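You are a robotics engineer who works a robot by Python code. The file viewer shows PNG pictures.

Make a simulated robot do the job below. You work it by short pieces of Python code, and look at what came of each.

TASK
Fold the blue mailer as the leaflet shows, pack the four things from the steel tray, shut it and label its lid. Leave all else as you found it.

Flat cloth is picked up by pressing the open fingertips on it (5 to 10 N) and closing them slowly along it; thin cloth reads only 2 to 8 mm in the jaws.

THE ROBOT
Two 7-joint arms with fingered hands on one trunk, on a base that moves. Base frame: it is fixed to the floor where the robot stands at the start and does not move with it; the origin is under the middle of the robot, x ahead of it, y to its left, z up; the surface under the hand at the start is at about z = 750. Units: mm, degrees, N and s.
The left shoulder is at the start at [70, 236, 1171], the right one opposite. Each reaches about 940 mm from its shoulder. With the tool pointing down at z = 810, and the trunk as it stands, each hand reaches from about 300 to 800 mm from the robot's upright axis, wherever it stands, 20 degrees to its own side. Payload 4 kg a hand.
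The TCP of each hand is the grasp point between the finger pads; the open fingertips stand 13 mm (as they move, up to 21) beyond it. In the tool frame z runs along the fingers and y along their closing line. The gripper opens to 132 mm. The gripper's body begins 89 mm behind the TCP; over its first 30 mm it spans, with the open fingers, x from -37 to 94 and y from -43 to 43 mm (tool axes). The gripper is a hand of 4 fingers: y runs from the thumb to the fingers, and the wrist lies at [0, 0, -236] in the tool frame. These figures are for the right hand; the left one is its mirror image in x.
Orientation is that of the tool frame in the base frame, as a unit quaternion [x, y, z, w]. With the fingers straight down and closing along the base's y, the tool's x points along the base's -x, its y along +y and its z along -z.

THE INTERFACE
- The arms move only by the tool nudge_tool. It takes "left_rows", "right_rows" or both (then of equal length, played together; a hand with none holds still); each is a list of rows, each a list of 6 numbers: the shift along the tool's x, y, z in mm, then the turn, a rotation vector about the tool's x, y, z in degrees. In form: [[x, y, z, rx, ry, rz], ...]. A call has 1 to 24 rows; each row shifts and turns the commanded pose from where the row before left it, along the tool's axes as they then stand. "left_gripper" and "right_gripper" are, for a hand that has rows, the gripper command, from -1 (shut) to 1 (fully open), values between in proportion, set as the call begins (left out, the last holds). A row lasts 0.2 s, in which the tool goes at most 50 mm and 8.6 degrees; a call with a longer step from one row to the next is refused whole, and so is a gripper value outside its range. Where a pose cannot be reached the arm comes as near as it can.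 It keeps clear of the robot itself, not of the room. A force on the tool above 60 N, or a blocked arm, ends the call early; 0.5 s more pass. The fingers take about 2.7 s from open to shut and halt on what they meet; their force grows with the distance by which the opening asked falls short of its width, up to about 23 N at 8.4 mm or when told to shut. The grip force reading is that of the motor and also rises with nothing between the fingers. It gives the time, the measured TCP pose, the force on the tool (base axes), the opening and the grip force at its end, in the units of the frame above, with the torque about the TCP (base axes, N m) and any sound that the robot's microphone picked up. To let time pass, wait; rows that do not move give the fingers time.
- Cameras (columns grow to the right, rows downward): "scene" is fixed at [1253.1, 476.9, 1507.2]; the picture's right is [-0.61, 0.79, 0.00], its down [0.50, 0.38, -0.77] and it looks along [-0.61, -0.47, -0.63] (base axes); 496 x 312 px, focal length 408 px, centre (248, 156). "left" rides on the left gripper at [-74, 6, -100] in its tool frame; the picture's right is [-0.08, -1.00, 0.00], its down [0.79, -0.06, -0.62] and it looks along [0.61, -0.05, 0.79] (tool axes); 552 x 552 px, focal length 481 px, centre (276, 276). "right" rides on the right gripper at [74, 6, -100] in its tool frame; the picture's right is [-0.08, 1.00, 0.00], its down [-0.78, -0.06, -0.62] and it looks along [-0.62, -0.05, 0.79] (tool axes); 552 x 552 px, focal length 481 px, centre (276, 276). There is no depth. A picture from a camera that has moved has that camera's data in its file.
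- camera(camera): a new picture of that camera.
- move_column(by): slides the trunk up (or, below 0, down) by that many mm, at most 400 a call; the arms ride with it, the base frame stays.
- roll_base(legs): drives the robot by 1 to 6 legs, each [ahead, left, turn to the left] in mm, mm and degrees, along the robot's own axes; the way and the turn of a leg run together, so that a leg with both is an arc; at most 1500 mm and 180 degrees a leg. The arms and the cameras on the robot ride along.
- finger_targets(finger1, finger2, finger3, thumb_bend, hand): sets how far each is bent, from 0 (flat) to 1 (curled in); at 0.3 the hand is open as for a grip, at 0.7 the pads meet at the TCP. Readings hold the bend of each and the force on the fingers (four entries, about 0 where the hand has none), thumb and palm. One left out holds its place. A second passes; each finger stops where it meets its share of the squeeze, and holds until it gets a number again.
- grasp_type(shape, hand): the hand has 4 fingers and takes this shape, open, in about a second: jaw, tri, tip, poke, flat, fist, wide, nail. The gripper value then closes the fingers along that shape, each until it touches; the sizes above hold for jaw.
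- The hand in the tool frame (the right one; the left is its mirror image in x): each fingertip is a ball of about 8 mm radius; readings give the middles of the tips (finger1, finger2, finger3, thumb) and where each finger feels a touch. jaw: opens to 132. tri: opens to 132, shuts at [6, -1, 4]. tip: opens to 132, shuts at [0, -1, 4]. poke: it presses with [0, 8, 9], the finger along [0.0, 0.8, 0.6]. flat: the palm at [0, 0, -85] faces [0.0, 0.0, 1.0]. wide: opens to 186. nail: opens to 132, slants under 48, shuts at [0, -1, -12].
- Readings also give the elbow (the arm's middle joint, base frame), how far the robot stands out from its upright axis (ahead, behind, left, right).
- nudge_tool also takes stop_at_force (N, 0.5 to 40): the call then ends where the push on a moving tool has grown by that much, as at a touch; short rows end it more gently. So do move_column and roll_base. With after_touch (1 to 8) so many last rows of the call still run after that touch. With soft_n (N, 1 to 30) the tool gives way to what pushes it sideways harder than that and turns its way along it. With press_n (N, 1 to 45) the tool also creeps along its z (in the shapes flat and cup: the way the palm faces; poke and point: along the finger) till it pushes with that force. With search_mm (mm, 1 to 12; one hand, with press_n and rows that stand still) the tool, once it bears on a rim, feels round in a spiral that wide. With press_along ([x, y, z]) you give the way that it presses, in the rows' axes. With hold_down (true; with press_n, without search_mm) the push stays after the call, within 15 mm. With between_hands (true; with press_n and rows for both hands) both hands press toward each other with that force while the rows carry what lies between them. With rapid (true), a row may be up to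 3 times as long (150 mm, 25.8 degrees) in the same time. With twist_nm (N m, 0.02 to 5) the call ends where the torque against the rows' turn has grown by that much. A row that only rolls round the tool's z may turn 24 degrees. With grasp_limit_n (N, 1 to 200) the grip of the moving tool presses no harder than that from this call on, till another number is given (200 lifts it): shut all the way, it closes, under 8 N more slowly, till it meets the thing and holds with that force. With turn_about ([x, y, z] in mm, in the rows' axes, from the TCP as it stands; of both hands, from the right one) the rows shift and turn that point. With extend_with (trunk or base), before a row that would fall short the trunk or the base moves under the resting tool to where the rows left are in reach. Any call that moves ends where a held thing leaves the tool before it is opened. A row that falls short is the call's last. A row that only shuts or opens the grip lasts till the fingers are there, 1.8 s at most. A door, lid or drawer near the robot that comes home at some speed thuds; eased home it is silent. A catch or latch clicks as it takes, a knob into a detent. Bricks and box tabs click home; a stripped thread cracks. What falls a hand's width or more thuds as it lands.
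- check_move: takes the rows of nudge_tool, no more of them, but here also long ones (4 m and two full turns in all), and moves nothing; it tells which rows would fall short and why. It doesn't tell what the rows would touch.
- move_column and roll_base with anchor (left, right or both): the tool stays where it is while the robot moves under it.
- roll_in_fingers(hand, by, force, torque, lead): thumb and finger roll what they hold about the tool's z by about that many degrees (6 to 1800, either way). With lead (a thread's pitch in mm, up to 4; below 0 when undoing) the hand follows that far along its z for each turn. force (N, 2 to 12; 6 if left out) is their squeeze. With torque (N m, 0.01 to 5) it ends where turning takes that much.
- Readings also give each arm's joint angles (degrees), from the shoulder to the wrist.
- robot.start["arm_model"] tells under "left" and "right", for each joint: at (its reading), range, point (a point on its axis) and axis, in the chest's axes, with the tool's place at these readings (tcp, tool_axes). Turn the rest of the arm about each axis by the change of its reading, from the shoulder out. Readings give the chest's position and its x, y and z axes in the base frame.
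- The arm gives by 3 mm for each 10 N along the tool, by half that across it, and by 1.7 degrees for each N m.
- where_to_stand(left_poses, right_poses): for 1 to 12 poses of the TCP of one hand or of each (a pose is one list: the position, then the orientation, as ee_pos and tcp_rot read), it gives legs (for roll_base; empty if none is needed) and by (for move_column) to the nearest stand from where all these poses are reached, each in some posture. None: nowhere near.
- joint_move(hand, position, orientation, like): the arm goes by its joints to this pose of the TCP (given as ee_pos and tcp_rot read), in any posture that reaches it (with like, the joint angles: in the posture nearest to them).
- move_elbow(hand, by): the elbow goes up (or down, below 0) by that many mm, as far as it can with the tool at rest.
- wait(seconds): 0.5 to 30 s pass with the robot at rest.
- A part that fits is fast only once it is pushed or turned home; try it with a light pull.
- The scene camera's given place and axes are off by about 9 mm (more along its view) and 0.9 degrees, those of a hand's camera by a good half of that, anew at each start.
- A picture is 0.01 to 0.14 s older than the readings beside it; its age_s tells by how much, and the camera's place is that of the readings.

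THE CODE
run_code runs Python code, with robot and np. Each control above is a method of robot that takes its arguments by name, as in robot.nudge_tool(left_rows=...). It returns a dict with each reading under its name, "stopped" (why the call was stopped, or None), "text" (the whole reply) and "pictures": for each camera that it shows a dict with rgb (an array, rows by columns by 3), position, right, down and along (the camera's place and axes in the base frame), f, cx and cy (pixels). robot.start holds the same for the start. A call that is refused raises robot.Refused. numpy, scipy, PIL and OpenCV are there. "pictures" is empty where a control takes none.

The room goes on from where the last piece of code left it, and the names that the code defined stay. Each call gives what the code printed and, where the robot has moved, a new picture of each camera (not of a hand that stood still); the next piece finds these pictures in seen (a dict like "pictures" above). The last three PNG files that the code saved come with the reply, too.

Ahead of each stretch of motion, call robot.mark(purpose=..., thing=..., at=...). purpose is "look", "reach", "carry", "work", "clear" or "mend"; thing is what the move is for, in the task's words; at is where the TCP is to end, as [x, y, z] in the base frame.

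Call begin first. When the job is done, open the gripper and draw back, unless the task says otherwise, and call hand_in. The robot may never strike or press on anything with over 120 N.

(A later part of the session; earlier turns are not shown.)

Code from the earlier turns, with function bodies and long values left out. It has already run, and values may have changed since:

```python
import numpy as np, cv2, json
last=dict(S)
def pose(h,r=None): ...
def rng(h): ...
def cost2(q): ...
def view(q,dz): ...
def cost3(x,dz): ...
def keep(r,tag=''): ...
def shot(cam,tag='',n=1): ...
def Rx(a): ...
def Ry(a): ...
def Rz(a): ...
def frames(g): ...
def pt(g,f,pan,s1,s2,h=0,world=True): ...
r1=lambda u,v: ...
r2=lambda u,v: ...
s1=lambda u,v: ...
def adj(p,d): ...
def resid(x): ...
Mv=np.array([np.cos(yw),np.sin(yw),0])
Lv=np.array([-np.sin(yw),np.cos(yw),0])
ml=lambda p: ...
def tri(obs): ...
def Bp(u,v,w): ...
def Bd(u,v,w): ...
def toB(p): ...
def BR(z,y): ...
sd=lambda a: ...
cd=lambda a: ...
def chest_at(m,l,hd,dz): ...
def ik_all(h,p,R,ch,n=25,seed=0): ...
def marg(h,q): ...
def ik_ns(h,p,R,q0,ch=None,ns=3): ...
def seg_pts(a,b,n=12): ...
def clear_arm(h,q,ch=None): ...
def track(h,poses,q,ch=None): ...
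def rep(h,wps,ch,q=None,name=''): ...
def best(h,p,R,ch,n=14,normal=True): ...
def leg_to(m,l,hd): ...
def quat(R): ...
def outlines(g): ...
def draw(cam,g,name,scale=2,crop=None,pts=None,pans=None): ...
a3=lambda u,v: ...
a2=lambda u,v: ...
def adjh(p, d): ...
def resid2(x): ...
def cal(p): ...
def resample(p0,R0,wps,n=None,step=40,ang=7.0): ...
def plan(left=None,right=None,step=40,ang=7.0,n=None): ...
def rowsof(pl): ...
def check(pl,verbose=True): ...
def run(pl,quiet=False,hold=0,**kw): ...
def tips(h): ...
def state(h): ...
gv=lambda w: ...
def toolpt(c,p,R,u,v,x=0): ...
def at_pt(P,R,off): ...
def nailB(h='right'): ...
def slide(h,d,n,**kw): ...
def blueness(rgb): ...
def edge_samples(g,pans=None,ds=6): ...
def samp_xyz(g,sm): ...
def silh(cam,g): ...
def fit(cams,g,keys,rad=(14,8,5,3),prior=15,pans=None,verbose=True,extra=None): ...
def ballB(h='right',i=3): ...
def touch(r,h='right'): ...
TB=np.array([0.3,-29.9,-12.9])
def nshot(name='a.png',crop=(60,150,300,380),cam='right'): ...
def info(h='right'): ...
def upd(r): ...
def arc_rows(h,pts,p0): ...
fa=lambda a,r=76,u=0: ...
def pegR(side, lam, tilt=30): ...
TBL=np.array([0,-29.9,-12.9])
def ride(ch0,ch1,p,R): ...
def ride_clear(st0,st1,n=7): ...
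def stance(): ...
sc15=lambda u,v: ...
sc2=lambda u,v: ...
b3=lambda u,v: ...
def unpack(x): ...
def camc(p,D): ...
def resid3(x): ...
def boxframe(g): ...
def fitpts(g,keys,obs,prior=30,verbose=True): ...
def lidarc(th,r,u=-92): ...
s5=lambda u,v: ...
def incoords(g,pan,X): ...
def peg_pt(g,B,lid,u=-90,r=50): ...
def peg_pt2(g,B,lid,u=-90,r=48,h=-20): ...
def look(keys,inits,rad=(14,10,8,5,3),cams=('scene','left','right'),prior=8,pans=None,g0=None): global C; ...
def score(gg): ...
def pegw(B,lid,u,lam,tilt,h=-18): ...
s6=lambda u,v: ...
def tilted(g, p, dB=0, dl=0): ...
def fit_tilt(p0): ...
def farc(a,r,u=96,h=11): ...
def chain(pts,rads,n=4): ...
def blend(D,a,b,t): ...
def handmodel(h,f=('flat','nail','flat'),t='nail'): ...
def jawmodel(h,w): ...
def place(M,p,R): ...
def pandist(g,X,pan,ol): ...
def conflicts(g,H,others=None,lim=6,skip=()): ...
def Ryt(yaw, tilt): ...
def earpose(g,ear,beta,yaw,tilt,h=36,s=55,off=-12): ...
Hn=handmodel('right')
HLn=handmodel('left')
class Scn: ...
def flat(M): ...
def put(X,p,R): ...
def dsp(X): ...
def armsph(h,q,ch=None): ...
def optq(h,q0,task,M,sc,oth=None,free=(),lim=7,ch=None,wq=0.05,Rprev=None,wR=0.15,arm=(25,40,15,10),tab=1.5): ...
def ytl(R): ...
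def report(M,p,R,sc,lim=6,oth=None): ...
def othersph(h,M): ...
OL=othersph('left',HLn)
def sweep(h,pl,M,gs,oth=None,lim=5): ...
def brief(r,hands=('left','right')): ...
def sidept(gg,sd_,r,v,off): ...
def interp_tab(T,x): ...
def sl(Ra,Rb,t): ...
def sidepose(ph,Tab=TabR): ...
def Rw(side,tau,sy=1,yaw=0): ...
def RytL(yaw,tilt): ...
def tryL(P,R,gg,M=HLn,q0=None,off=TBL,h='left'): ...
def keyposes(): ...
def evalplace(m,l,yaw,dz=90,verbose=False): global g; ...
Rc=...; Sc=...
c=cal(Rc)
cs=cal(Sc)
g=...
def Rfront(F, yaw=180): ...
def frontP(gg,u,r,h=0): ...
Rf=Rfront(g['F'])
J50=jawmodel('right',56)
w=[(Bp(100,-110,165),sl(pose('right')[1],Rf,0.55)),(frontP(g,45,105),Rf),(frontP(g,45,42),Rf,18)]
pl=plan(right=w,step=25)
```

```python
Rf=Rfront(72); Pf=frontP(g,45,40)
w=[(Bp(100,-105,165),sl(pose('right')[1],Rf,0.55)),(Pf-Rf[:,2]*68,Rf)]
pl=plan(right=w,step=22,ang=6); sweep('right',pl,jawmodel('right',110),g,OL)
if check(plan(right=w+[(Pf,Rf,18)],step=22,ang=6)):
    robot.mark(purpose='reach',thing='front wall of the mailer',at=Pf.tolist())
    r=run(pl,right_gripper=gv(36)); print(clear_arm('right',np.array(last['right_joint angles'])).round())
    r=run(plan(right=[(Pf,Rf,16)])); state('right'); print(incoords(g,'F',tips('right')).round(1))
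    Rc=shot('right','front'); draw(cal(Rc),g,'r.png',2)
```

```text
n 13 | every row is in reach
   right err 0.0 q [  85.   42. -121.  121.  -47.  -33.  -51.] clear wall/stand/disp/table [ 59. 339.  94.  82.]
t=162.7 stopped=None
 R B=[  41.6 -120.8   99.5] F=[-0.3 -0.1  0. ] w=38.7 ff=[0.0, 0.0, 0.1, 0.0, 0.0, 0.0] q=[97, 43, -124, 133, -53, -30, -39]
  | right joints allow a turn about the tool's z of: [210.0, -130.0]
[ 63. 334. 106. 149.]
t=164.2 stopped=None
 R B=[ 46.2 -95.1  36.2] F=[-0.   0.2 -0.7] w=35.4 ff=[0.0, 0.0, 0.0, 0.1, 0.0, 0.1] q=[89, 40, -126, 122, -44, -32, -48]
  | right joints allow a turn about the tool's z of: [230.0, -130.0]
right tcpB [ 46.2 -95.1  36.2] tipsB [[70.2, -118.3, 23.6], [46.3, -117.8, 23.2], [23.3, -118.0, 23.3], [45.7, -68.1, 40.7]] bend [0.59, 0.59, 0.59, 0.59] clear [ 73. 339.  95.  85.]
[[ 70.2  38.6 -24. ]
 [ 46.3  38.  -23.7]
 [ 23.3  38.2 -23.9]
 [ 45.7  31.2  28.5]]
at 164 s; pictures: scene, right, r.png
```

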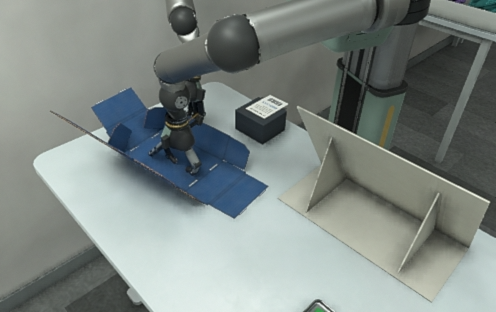

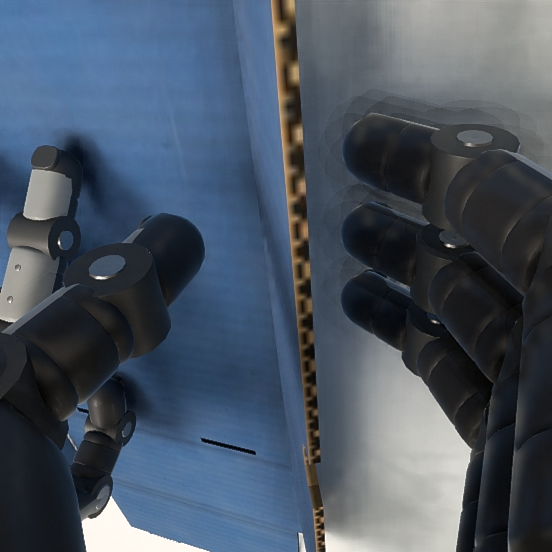

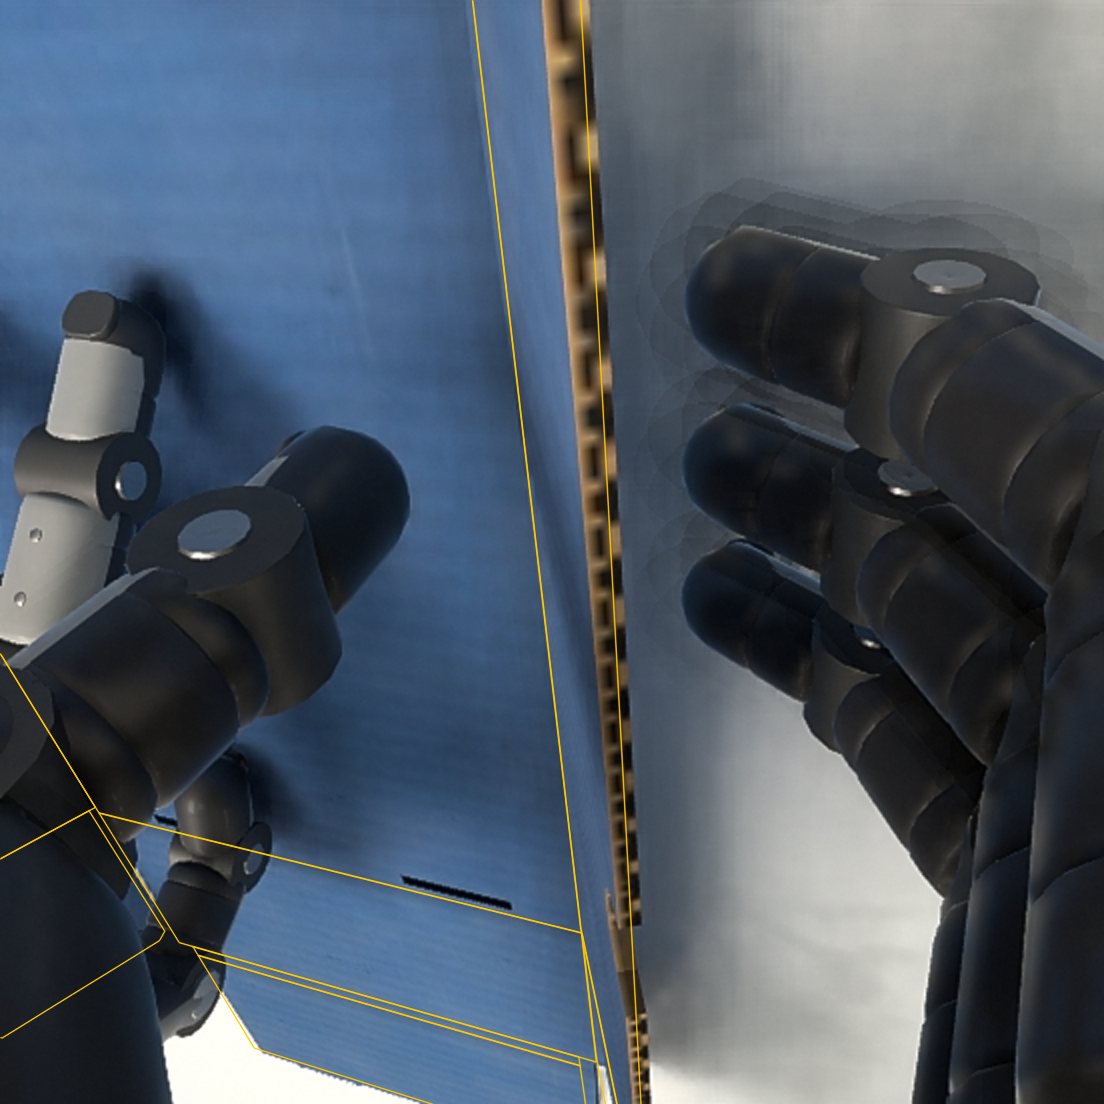

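```python
p,R=pose('right')
r=run(plan(right=[(p+Bd(0,-2,-1),R)],n=2),hold=4,right_gripper=-1,grasp_limit_n=14); info(); print(last['right_touch'],toB(tips('right')).round(1))
print(incoords(g,'F',tips('right')).round(1))
```

```text
t=166.6 stopped=None
 R B=[ 46.6 -98.1  34.9] F=[-0.8  1.  -0.6] w=0.0 ff=[2.2, 4.8, 4.9, 0.0, 11.6, 0.0] q=[89, 40, -126, 122, -43, -32, -49]
  | left_mean force: [-0.06, 3.54, 33.2]
  | right_mean force: [-0.25, 0.25, 0.1]
  | right joints allow a turn about the tool's z of: [230.0, -130.0]
F [-0.8  1.  -0.6] ff [2.2, 4.8, 4.9, 0.0, 11.6, 0.0] thumb [ 46.9 -86.6  35.3] tool [  0.3 -11.    3.1] touch-rel [[0.1, -6.7, -0.4], [-0.2, -5.3, -0.7], [-0.1, -6.0, 0.2], [-0.1, 7.5, 0.7]]
[[23.0, -0.7, 3.2], [-0.2, -0.7, 4.5], [-23.3, -1.1, 5.5], [0.2, -3.5, 3.8]] [[  69.5 -102.6   29.6]
 [  46.6 -100.8   28.5]
 [  23.4 -101.1   28.4]
 [  46.9  -86.6   35.3]]
[[69.5 36.9 -7.3]
 [46.6 35.1 -6.2]
 [23.4 35.1 -6.6]
 [46.9 34.8  9.5]]
at 167 s; pictures: scene, right
```

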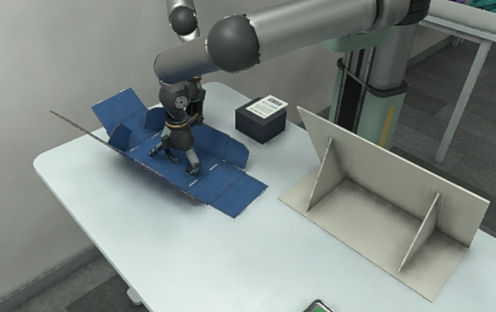

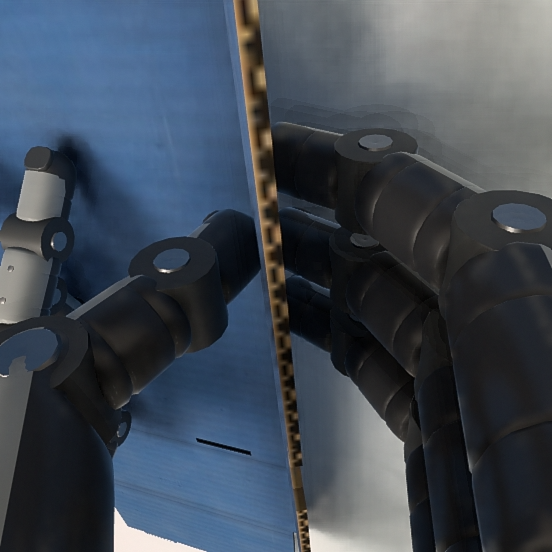

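```python
g['F']=66
Pn=725*Mv-155*Lv; gN=dict(g,x=Pn[0],y=Pn[1],yaw=-21)
def carry(g0,g1,p,R):
    O0,B0=boxframe(g0); O1,B1=boxframe(g1); T=B1@B0.T; return O1+T@(p-O0),T@R
def gl(g0,g1,t): return {k:g0[k]*(1-t)+g1[k]*t for k in g0}
pL,RL=pose('left'); pR,RR=pose('right'); g0=dict(g)
up=[(pL+[0,0,25],RL,12),(pL+Bd(-25,0,110),RL)]
plU=plan(left=up,step=35); J0=jawmodel('right',2); sweep('left',plU,HLn,g,othersph('right',J0),4)
g=gN
preL=at_pt(pt(g,frames(g),'eFL',75,105,-8),RytL(55,28),TBL); midL=(Bp(-150,-60,125),RytL(70,12))
g=g0
n=12
lp=resample(*plU['left'][-1],[midL,preL],n,40,7); rp=[carry(g0,gl(g0,gN,(i+1)/n),pR,RR) for i in range(n)]
print(resample(*plU['left'][-1],[midL,preL],None,40,7))
for i in range(n):
    r_=report(HLn,*lp[i],Scn(gl(g0,gN,(i+1)/n)),10,put(flat(J0)[0],*rp[i]))
    if r_: print(i,r_)
plT={'left':plU['left']+lp,'right':[(pR,RR)]*len(plU['left'])+rp}; check(plT)
```

```text
5
n 17 | every row is in reach
   left err 0.0 q [  82.   50. -118.  127.  -35.  -34.  102.] clear wall/stand/disp/table [452.  52. 146.  60.]
   right err 0.0 q [  80.   36. -113.  115.  -59.  -35.  -26.] clear wall/stand/disp/table [ 66. 320.  96.  82.]
at 167 s; pictures: scene
```

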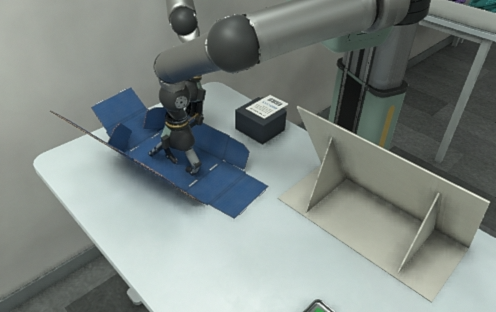

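```python
n=9; ss=[(1-np.cos(np.pi*(i+1)/n))/2*0.5+0.5*(i+1)/n for i in range(n)]
lp=resample(*plU['left'][-1],[midL,preL],n,40,7); rp=[carry(g0,gl(g0,gN,s_),pR,RR) for s_ in ss]
robot.mark(purpose='carry',thing='mailer, clear of the leaflet stand',at=rp[-1][0].tolist())
r=run({'left':plU['left']+lp,'right':[(pR,RR)]*len(plU['left'])+rp})
g=dict(gN); state('left'); info('right')
Rc=shot('right','moved'); Lc=shot('left','moved',2); Sc=shot('scene','x',2); draw(cal(Lc),g,'l.png',2); draw(cal(Sc),g,'s.png',4,(20,20,290,240))
```

```text
t=170.5 stopped=None
 L B=[-179.5   15.    55.8] F=[-0.1 -0.9 -0.3] w=39.9 ff=[0.1, 0.1, 0.1, 0.0, 0.0, 0.0] q=[80, 49, -118, 126, -33, -35, 101]
 R B=[ 52.5 -66.5  35. ] F=[-0.3  0.5  1.4] w=0.0 ff=[2.6, 4.4, 6.1, 0.1, 13.4, 0.0] q=[86, 33, -121, 116, -54, -34, -23]
  | left joints allow a turn about the tool's z of: [280.0, -70.0]
  | right joints allow a turn about the tool's z of: [200.0, -160.0]
left tcpB [-200.4 -101.8   55.8] tipsB [[-117.0, -70.8, 112.0], [-183.6, -90.1, 78.5], [-144.6, -34.3, 112.0], [-226.6, -120.9, 52.0]] bend [0.01, 0.62, 0.02, 0.44] clear [616.  50. 145.  98.]
F [-0.5  0.4  1.4] ff [2.6, 4.4, 6.1, 0.1, 13.4, 0.0] thumb [ 45.8 -86.2  35.4] tool [  0.3 -11.    3.1] touch-rel [[0.5, -6.1, -0.9], [0.1, -5.4, -0.2], [-0.8, -5.7, -0.7], [-0.5, 6.7, 0.5]]
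at 171 s; pictures: scene, right, left, l.png, s.png
```

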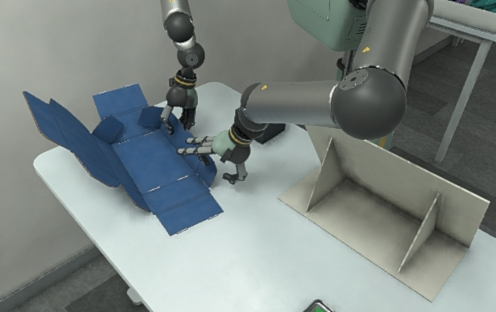

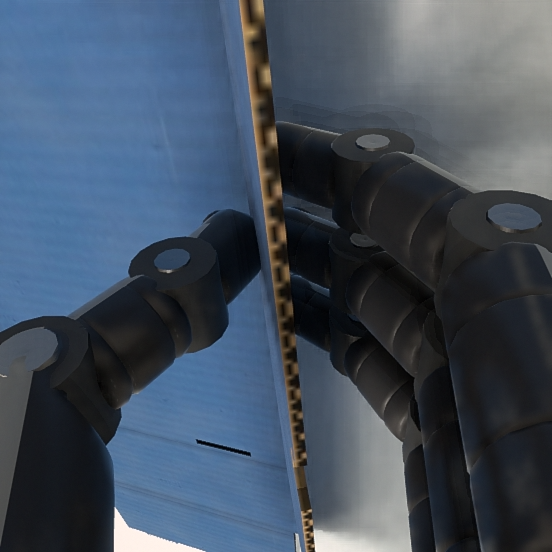

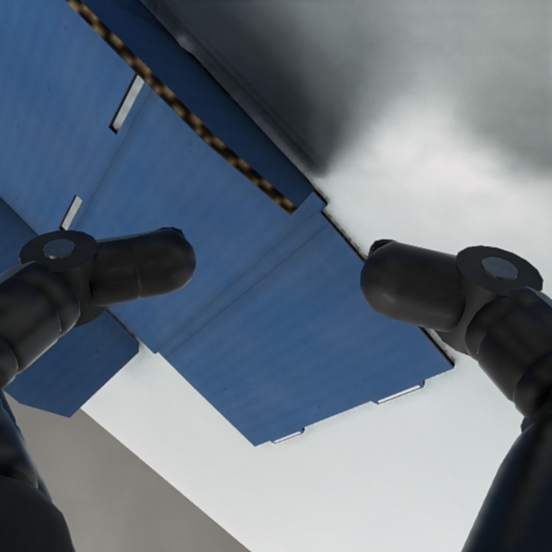

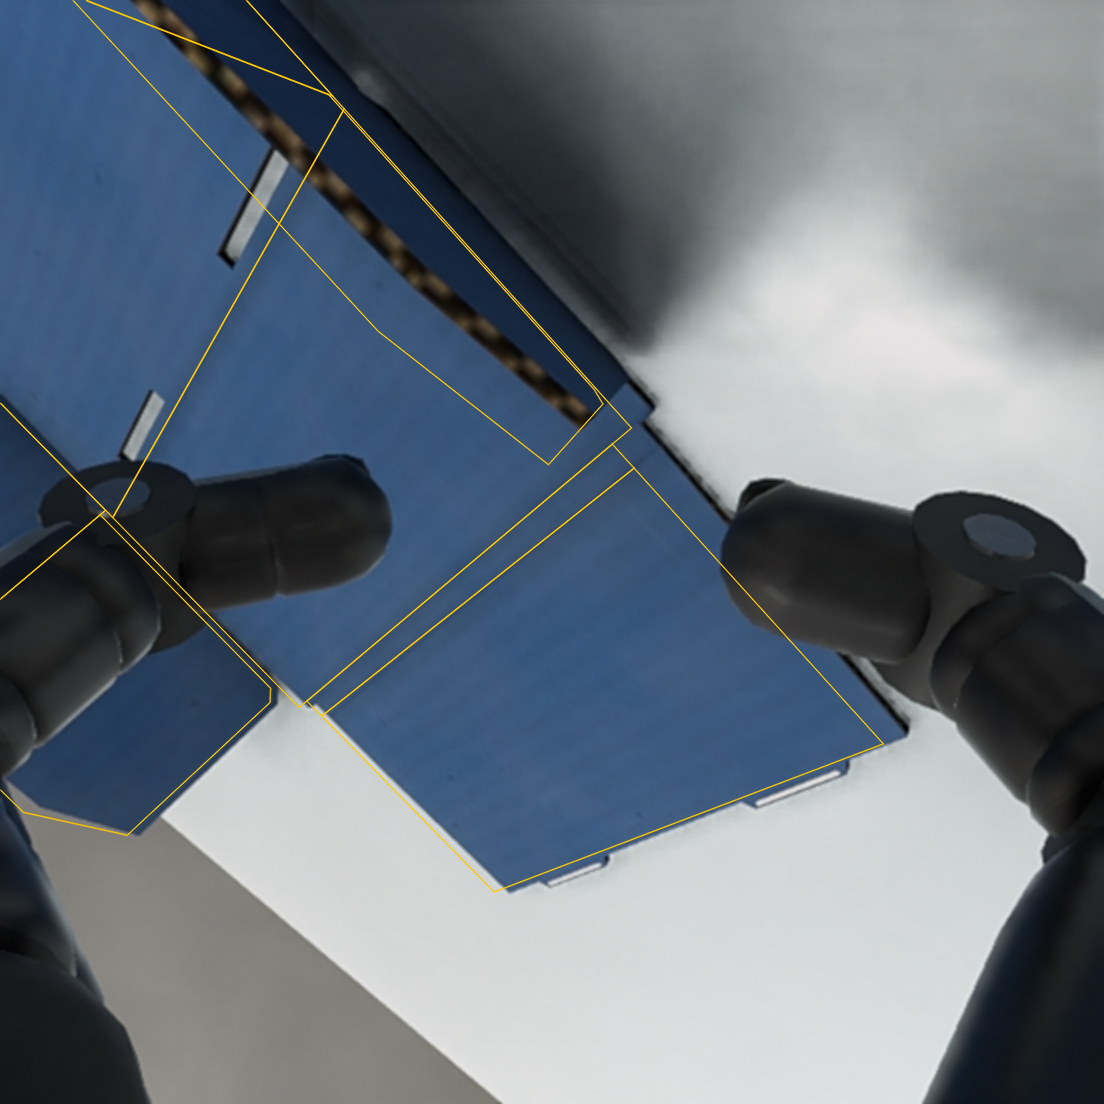

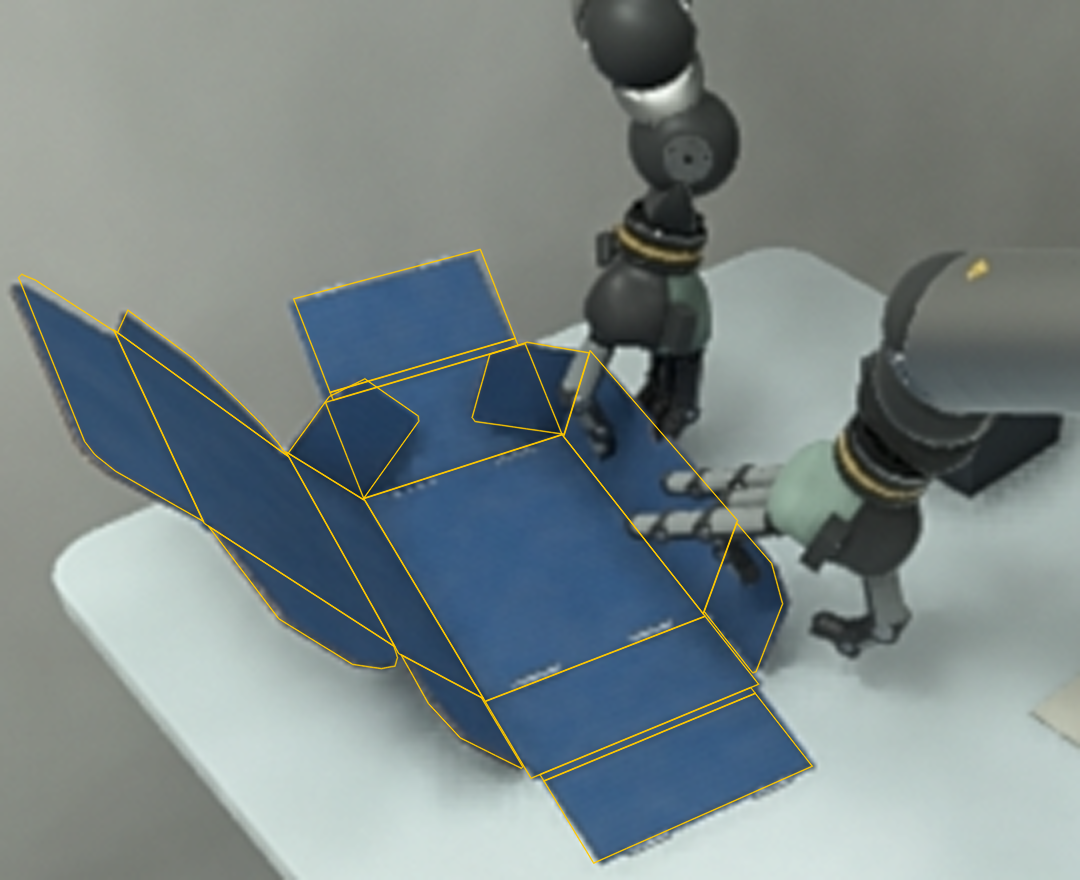

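```python
cl=cal(Lc); cs=cal(Sc); cr=cal(Rc)
g1=fit([cl,cs],g,['x','y','yaw'],pans=['L2','L','R2'])
g1=fitpts(g1,['F','eFL'],[(cl,'eFL','eh','Le',(292,211)),(cl,'eFL','H-2','ec',(192,122))])
g1=fitpts(g1,['B'],[(cl,'eBL','eh','Le',(70,417))])
draw(cl,g1,'l.png',2); draw(cs,g1,'s.png',4,(20,20,290,240)); draw(cr,g1,'r.png',2)
print(incoords(g1,'F',tips('right')).round(1))
```

```text
{'x': (693.0, 0.3), 'y': (-267.5, 0.2), 'yaw': (-20.0, 0.1)} [41, 101] rms 0.68
{'F': (71.1, 1.2), 'eFL': (-9.0, 1.1)} rms 7.13
{'B': (49.0, 4.9)} rms 0.88
[[ 68.6  35.  -13.9]
 [ 45.8  34.7 -12.8]
 [ 23.   34.  -13.3]
 [ 46.3  36.4   2.9]]
at 171 s; pictures: l.png, s.png, r.png
```

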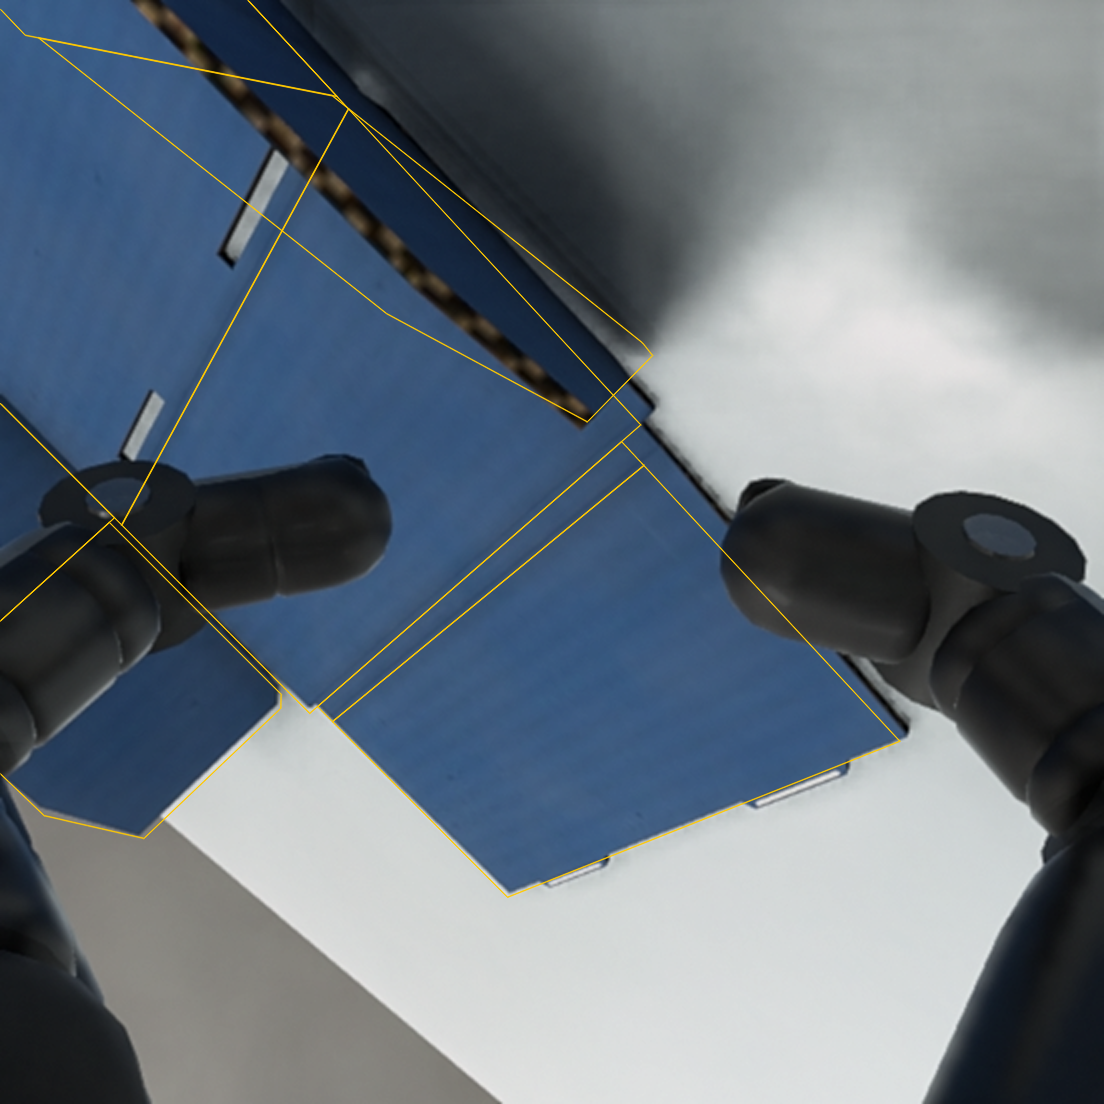

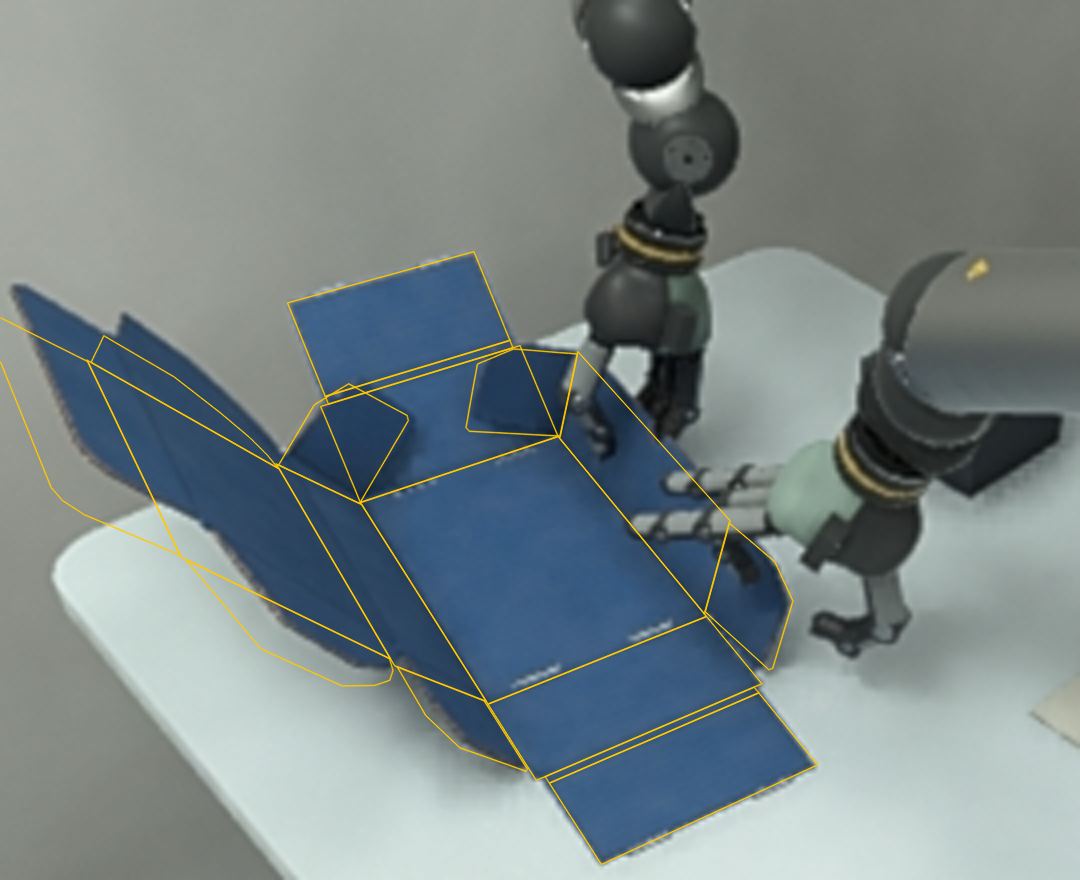

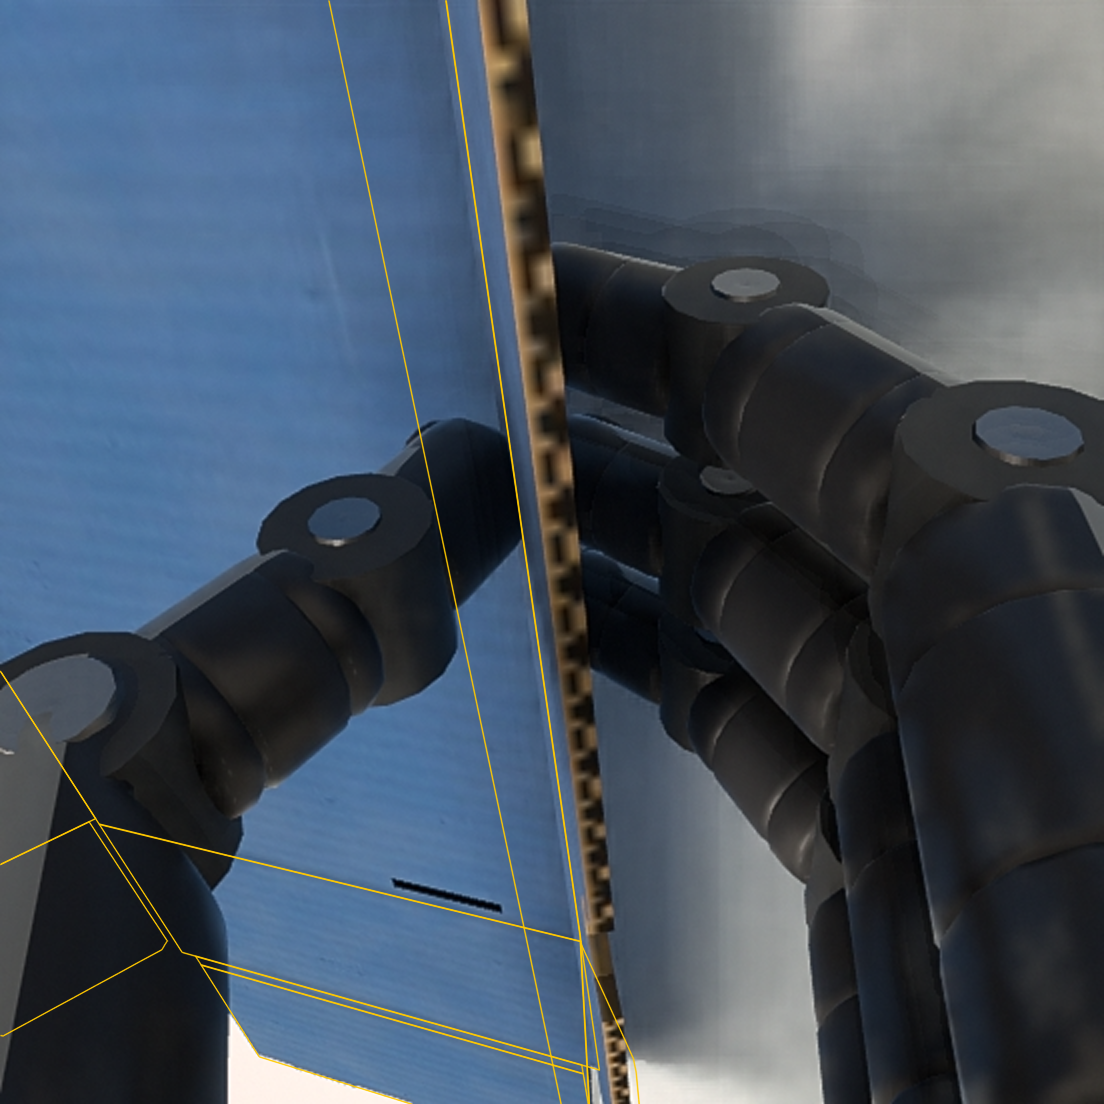

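```python
g=dict(gN); d=Bd(0,-2,0); g['x']+=d[0]; g['y']+=d[1]; g['F']=64; g['B']=53.5
OR=othersph('right',J0)
def earL(ear,be,yaw,tilt,hh=44,ss=54,off=-12.5):
    gg=dict(g,**{ear:be}); return at_pt(pt(gg,frames(gg),ear,hh,ss,off),RytL(yaw,tilt),TBL)
wa=[earL('eFL',0,55,28,50,88,-20)+(20,),earL('eFL',0,55,28,45,56,-16)+(20,)]
rows=[(25,55,28),(50,56,28),(75,58,30),(100,60,32),(125,64,35),(148,70,40)]
for be,yaw,tilt in rows: print(be,report(HLn,*earL('eFL',be,yaw,tilt),Scn(dict(g,eFL=be)),6,OR))
wb=[earL('eFL',*r_)+(13,) for r_ in rows]
pl=plan(left=wa); sweep('left',pl,HLn,g,OR)
if check(plan(left=wa+wb)):
    robot.mark(purpose='work',thing='front left ear of the mailer',at=wb[-1][0].tolist())
    r=run(plan(left=wa+wb)); info('left'); info('right')
    Lc=shot('left','eFL'); Sc=shot('scene','x',2); draw(cal(Lc),dict(g,eFL=148),'l.png',2); draw(cal(Sc),dict(g,eFL=148),'s.png',4,(20,20,290,240))
```

```text
25 {'th/eFL': 1}
50 {'th/eFL': 1}
75 {'th/eFL': 1}
100 {'th/eFL': 1}
125 {'th/eFL': 1}
148 {'th/eFL': 1}
   2 [-152.  -95.   36.] {'th/eFL': 5}
n 15 | every row is in reach
   left err 0.0 q [  72.   35. -108.  110.  -24.  -24.   82.] clear wall/stand/disp/table [485.  48. 116.  77.]
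t=174.0 stopped=None
 L B=[-54.7 -52.6  67.3] F=[-0.7  0.8  0.6] w=39.5 ff=[0.0, 0.1, 0.0, 0.1, 1.5, 0.1] q=[78, 34, -115, 111, -20, -24, 86]
  | left joints allow a turn about the tool's z of: [270.0, -100.0]
F [-0.7  0.8  0.6] ff [0.0, 0.1, 0.0, 0.1, 1.5, 0.1] thumb [-83.5 -62.2  58.2] tool [  0.6 -29.2 -12.5] touch-rel [None, None, None, [-9.4, -22.3, -1.7]]
F [ 1.  -0.7  0.5] ff [3.5, 4.7, 5.0, 0.0, 12.2, 0.1] thumb [ 46.1 -84.6  33.6] tool [-0.7 -9.8  2.9] touch-rel [[0.8, -5.3, -0.9], [0.4, -5.9, -1.1], [-0.8, -6.8, -2.0], [0.9, 6.2, 2.0]]
at 174 s; pictures: scene, left, l.png, s.png
```

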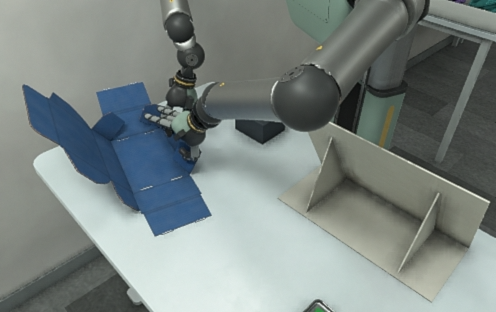

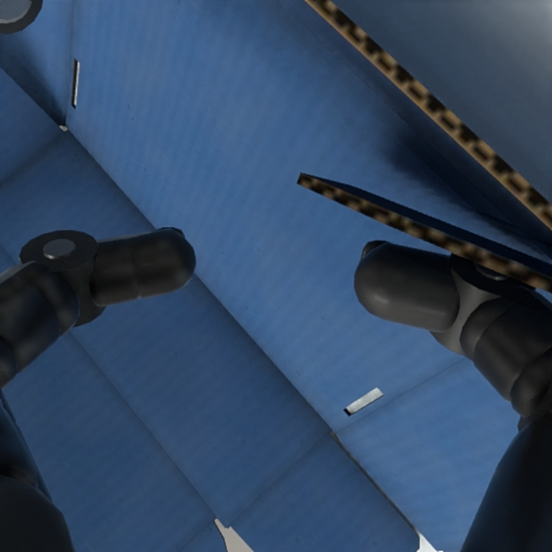

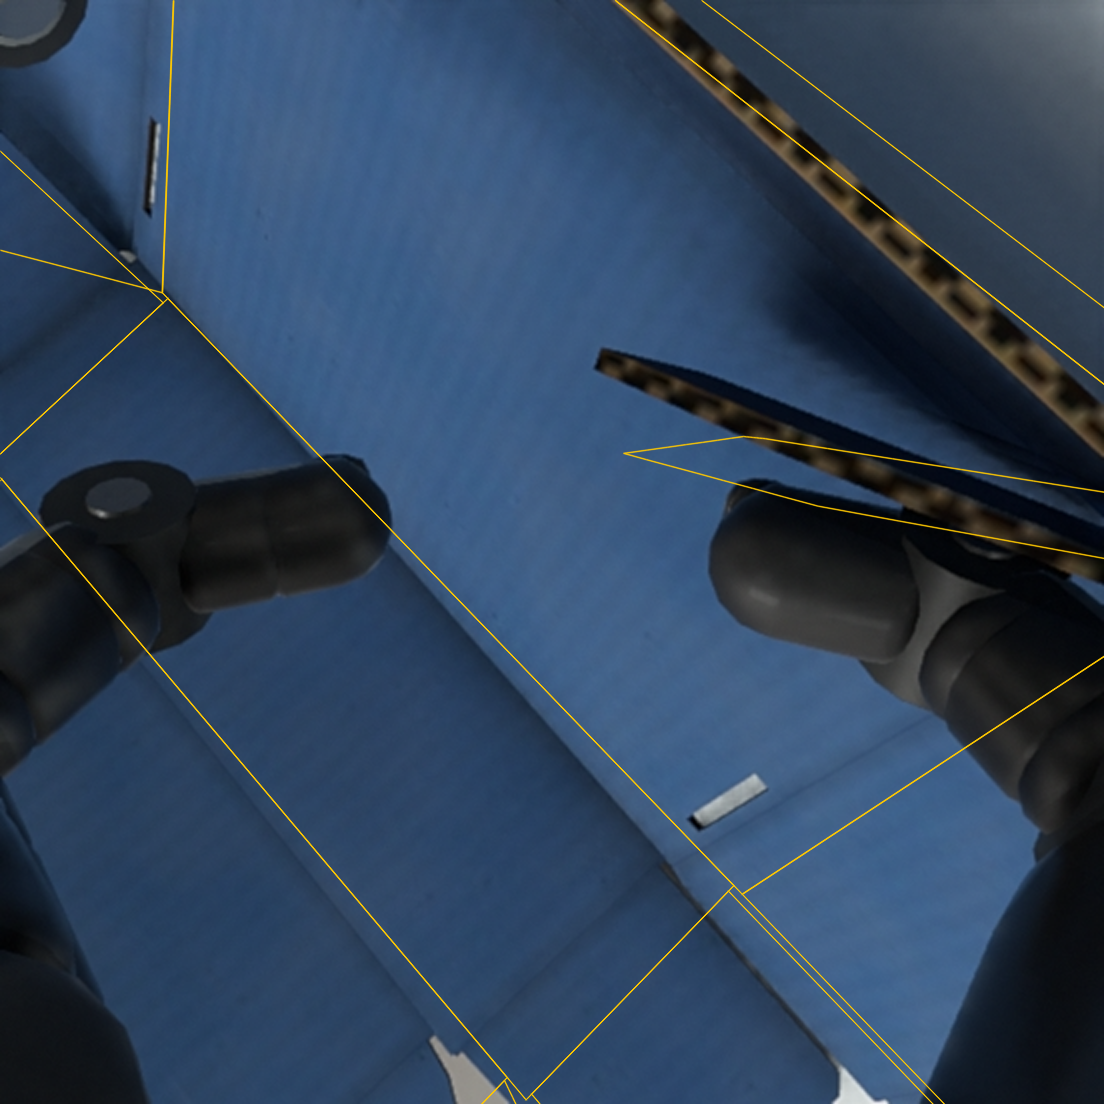

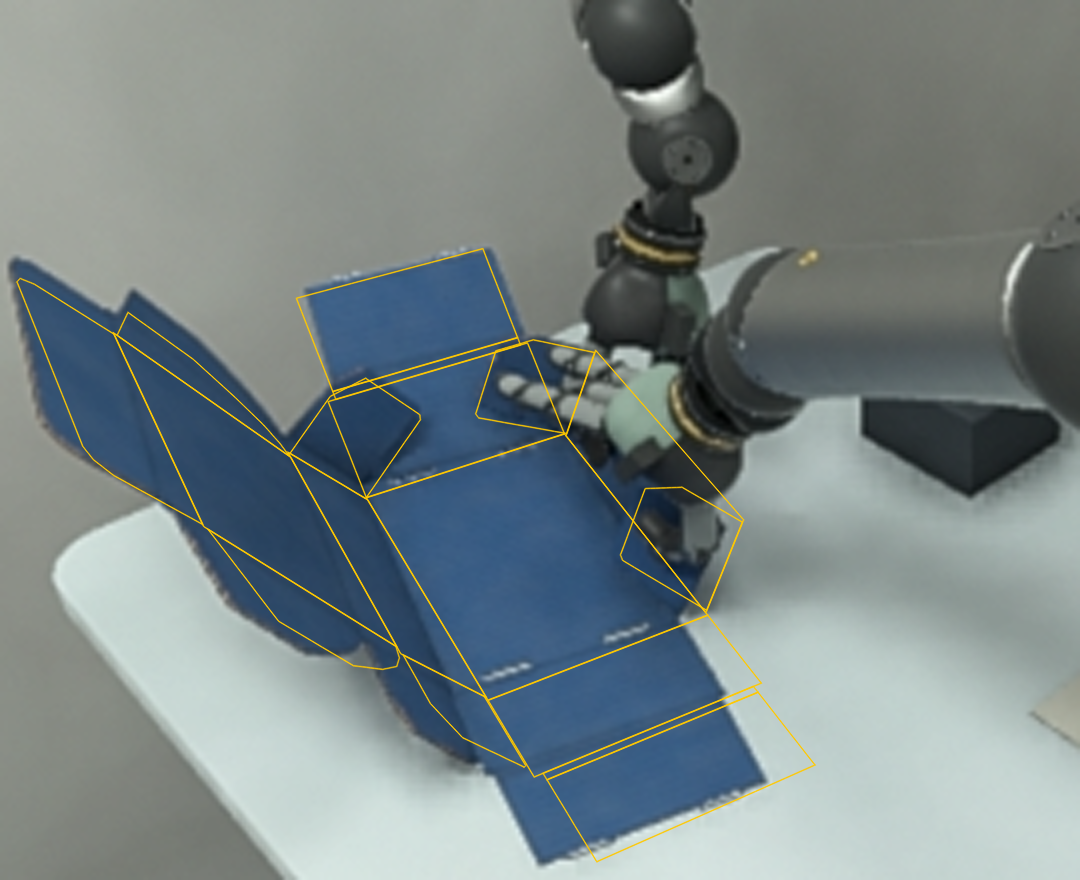

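```python
def yawabout(g,P,a):
    gg=dict(g,yaw=g['yaw']+a); O=np.array([g['x'],g['y'],0]); Pp=np.array([P[0],P[1],0]); O2=Pp+Rz(a)@(O-Pp); gg['x'],gg['y']=O2[:2]; return gg
g=yawabout(g,pose('right')[0],-6)
w=[earL('eFL',118,68,36)+(18,),earL('eFL',92,72,34)+(18,),earL('eFL',64,80,32,off=-15)+(20,),at_pt(Bp(-205,15,62),RytL(95,30),TBL),at_pt(Bp(-228,80,48),RytL(108,28),TBL)]
pl=plan(left=w,step=35); sweep('left',pl,HLn,dict(g,eFL=76),OR)
if check(pl):
    robot.mark(purpose='reach',thing='back left ear of the mailer',at=w[-1][0].tolist())
    r=run(pl)
    robot.mark(purpose='work',thing='front wall of the mailer (hold the box down)',at=pose('right')[0].tolist())
    r=upd(robot.nudge_tool(right_rows=[[0.]*6]*4,press_n=5,hold_down=True,grasp_limit_n=20)); brief(r,['right'])
    Lc=shot('left','eBLpre',2); Sc=shot('scene','x',2); Rc=shot('right','x'); g['eFL']=76
    g=fit([cal(Lc),cal(Sc)],g,['x','y','yaw'],pans=['L2','L','R2','R'])
    draw(cal(Lc),g,'l.png',2); draw(cal(Sc),g,'s.png',4,(10,20,280,260)); print(incoords(g,'F',tips('right')).round(1))
```

```text
0 [-70. -50.  69.] {'th/eFL': -13}
   1 [-82. -39.  70.] {'th/eFL': -9}
   2 [-100.  -40.   70.] {'th/eFL': -9}
   3 [-116.  -48.   66.] {'th/eFL': 1}
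n 9 | every row is in reach
   left err 0.0 q [  87.   22. -123.   61.  -42.   37.   35.] clear wall/stand/disp/table [489. 122. 163.  91.]
t=176.4 stopped=None
 L B=[-199.9   72.1   45.8] F=[-0.  -0.1 -0.3] w=39.5 ff=[0.1, 0.1, 0.1, 0.1, 0.1, 0.0] q=[88, 22, -126, 61, -38, 39, 38]
  | left joints allow a turn about the tool's z of: [230.0, -170.0]
t=177.3 stopped=None
 R B=[ 46.4 -94.5  33.2] F=[ 0.8 -2.9  5.2] w=0.0 ff=[6.0, 6.6, 6.2, 0.1, 19.5, 0.0] q=[87, 33, -122, 116, -53, -33, -22]
  | left_mean force: [0.15, -0.04, -0.07]
  | right_mean force: [-1.46, 0.27, 3.6]
  | right joints allow a turn about the tool's z of: [210.0, -160.0]
{'x': (694.6, 0.3), 'y': (-277.4, 0.4), 'yaw': (-24.8, 0.1)} [9, 103] rms 0.98
[[69.9 33.5 -9.2]
 [47.2 34.5 -9.1]
 [23.4 34.9 -8.3]
 [45.9 33.7  6. ]]
at 177 s; pictures: scene, left, l.png, s.png
```

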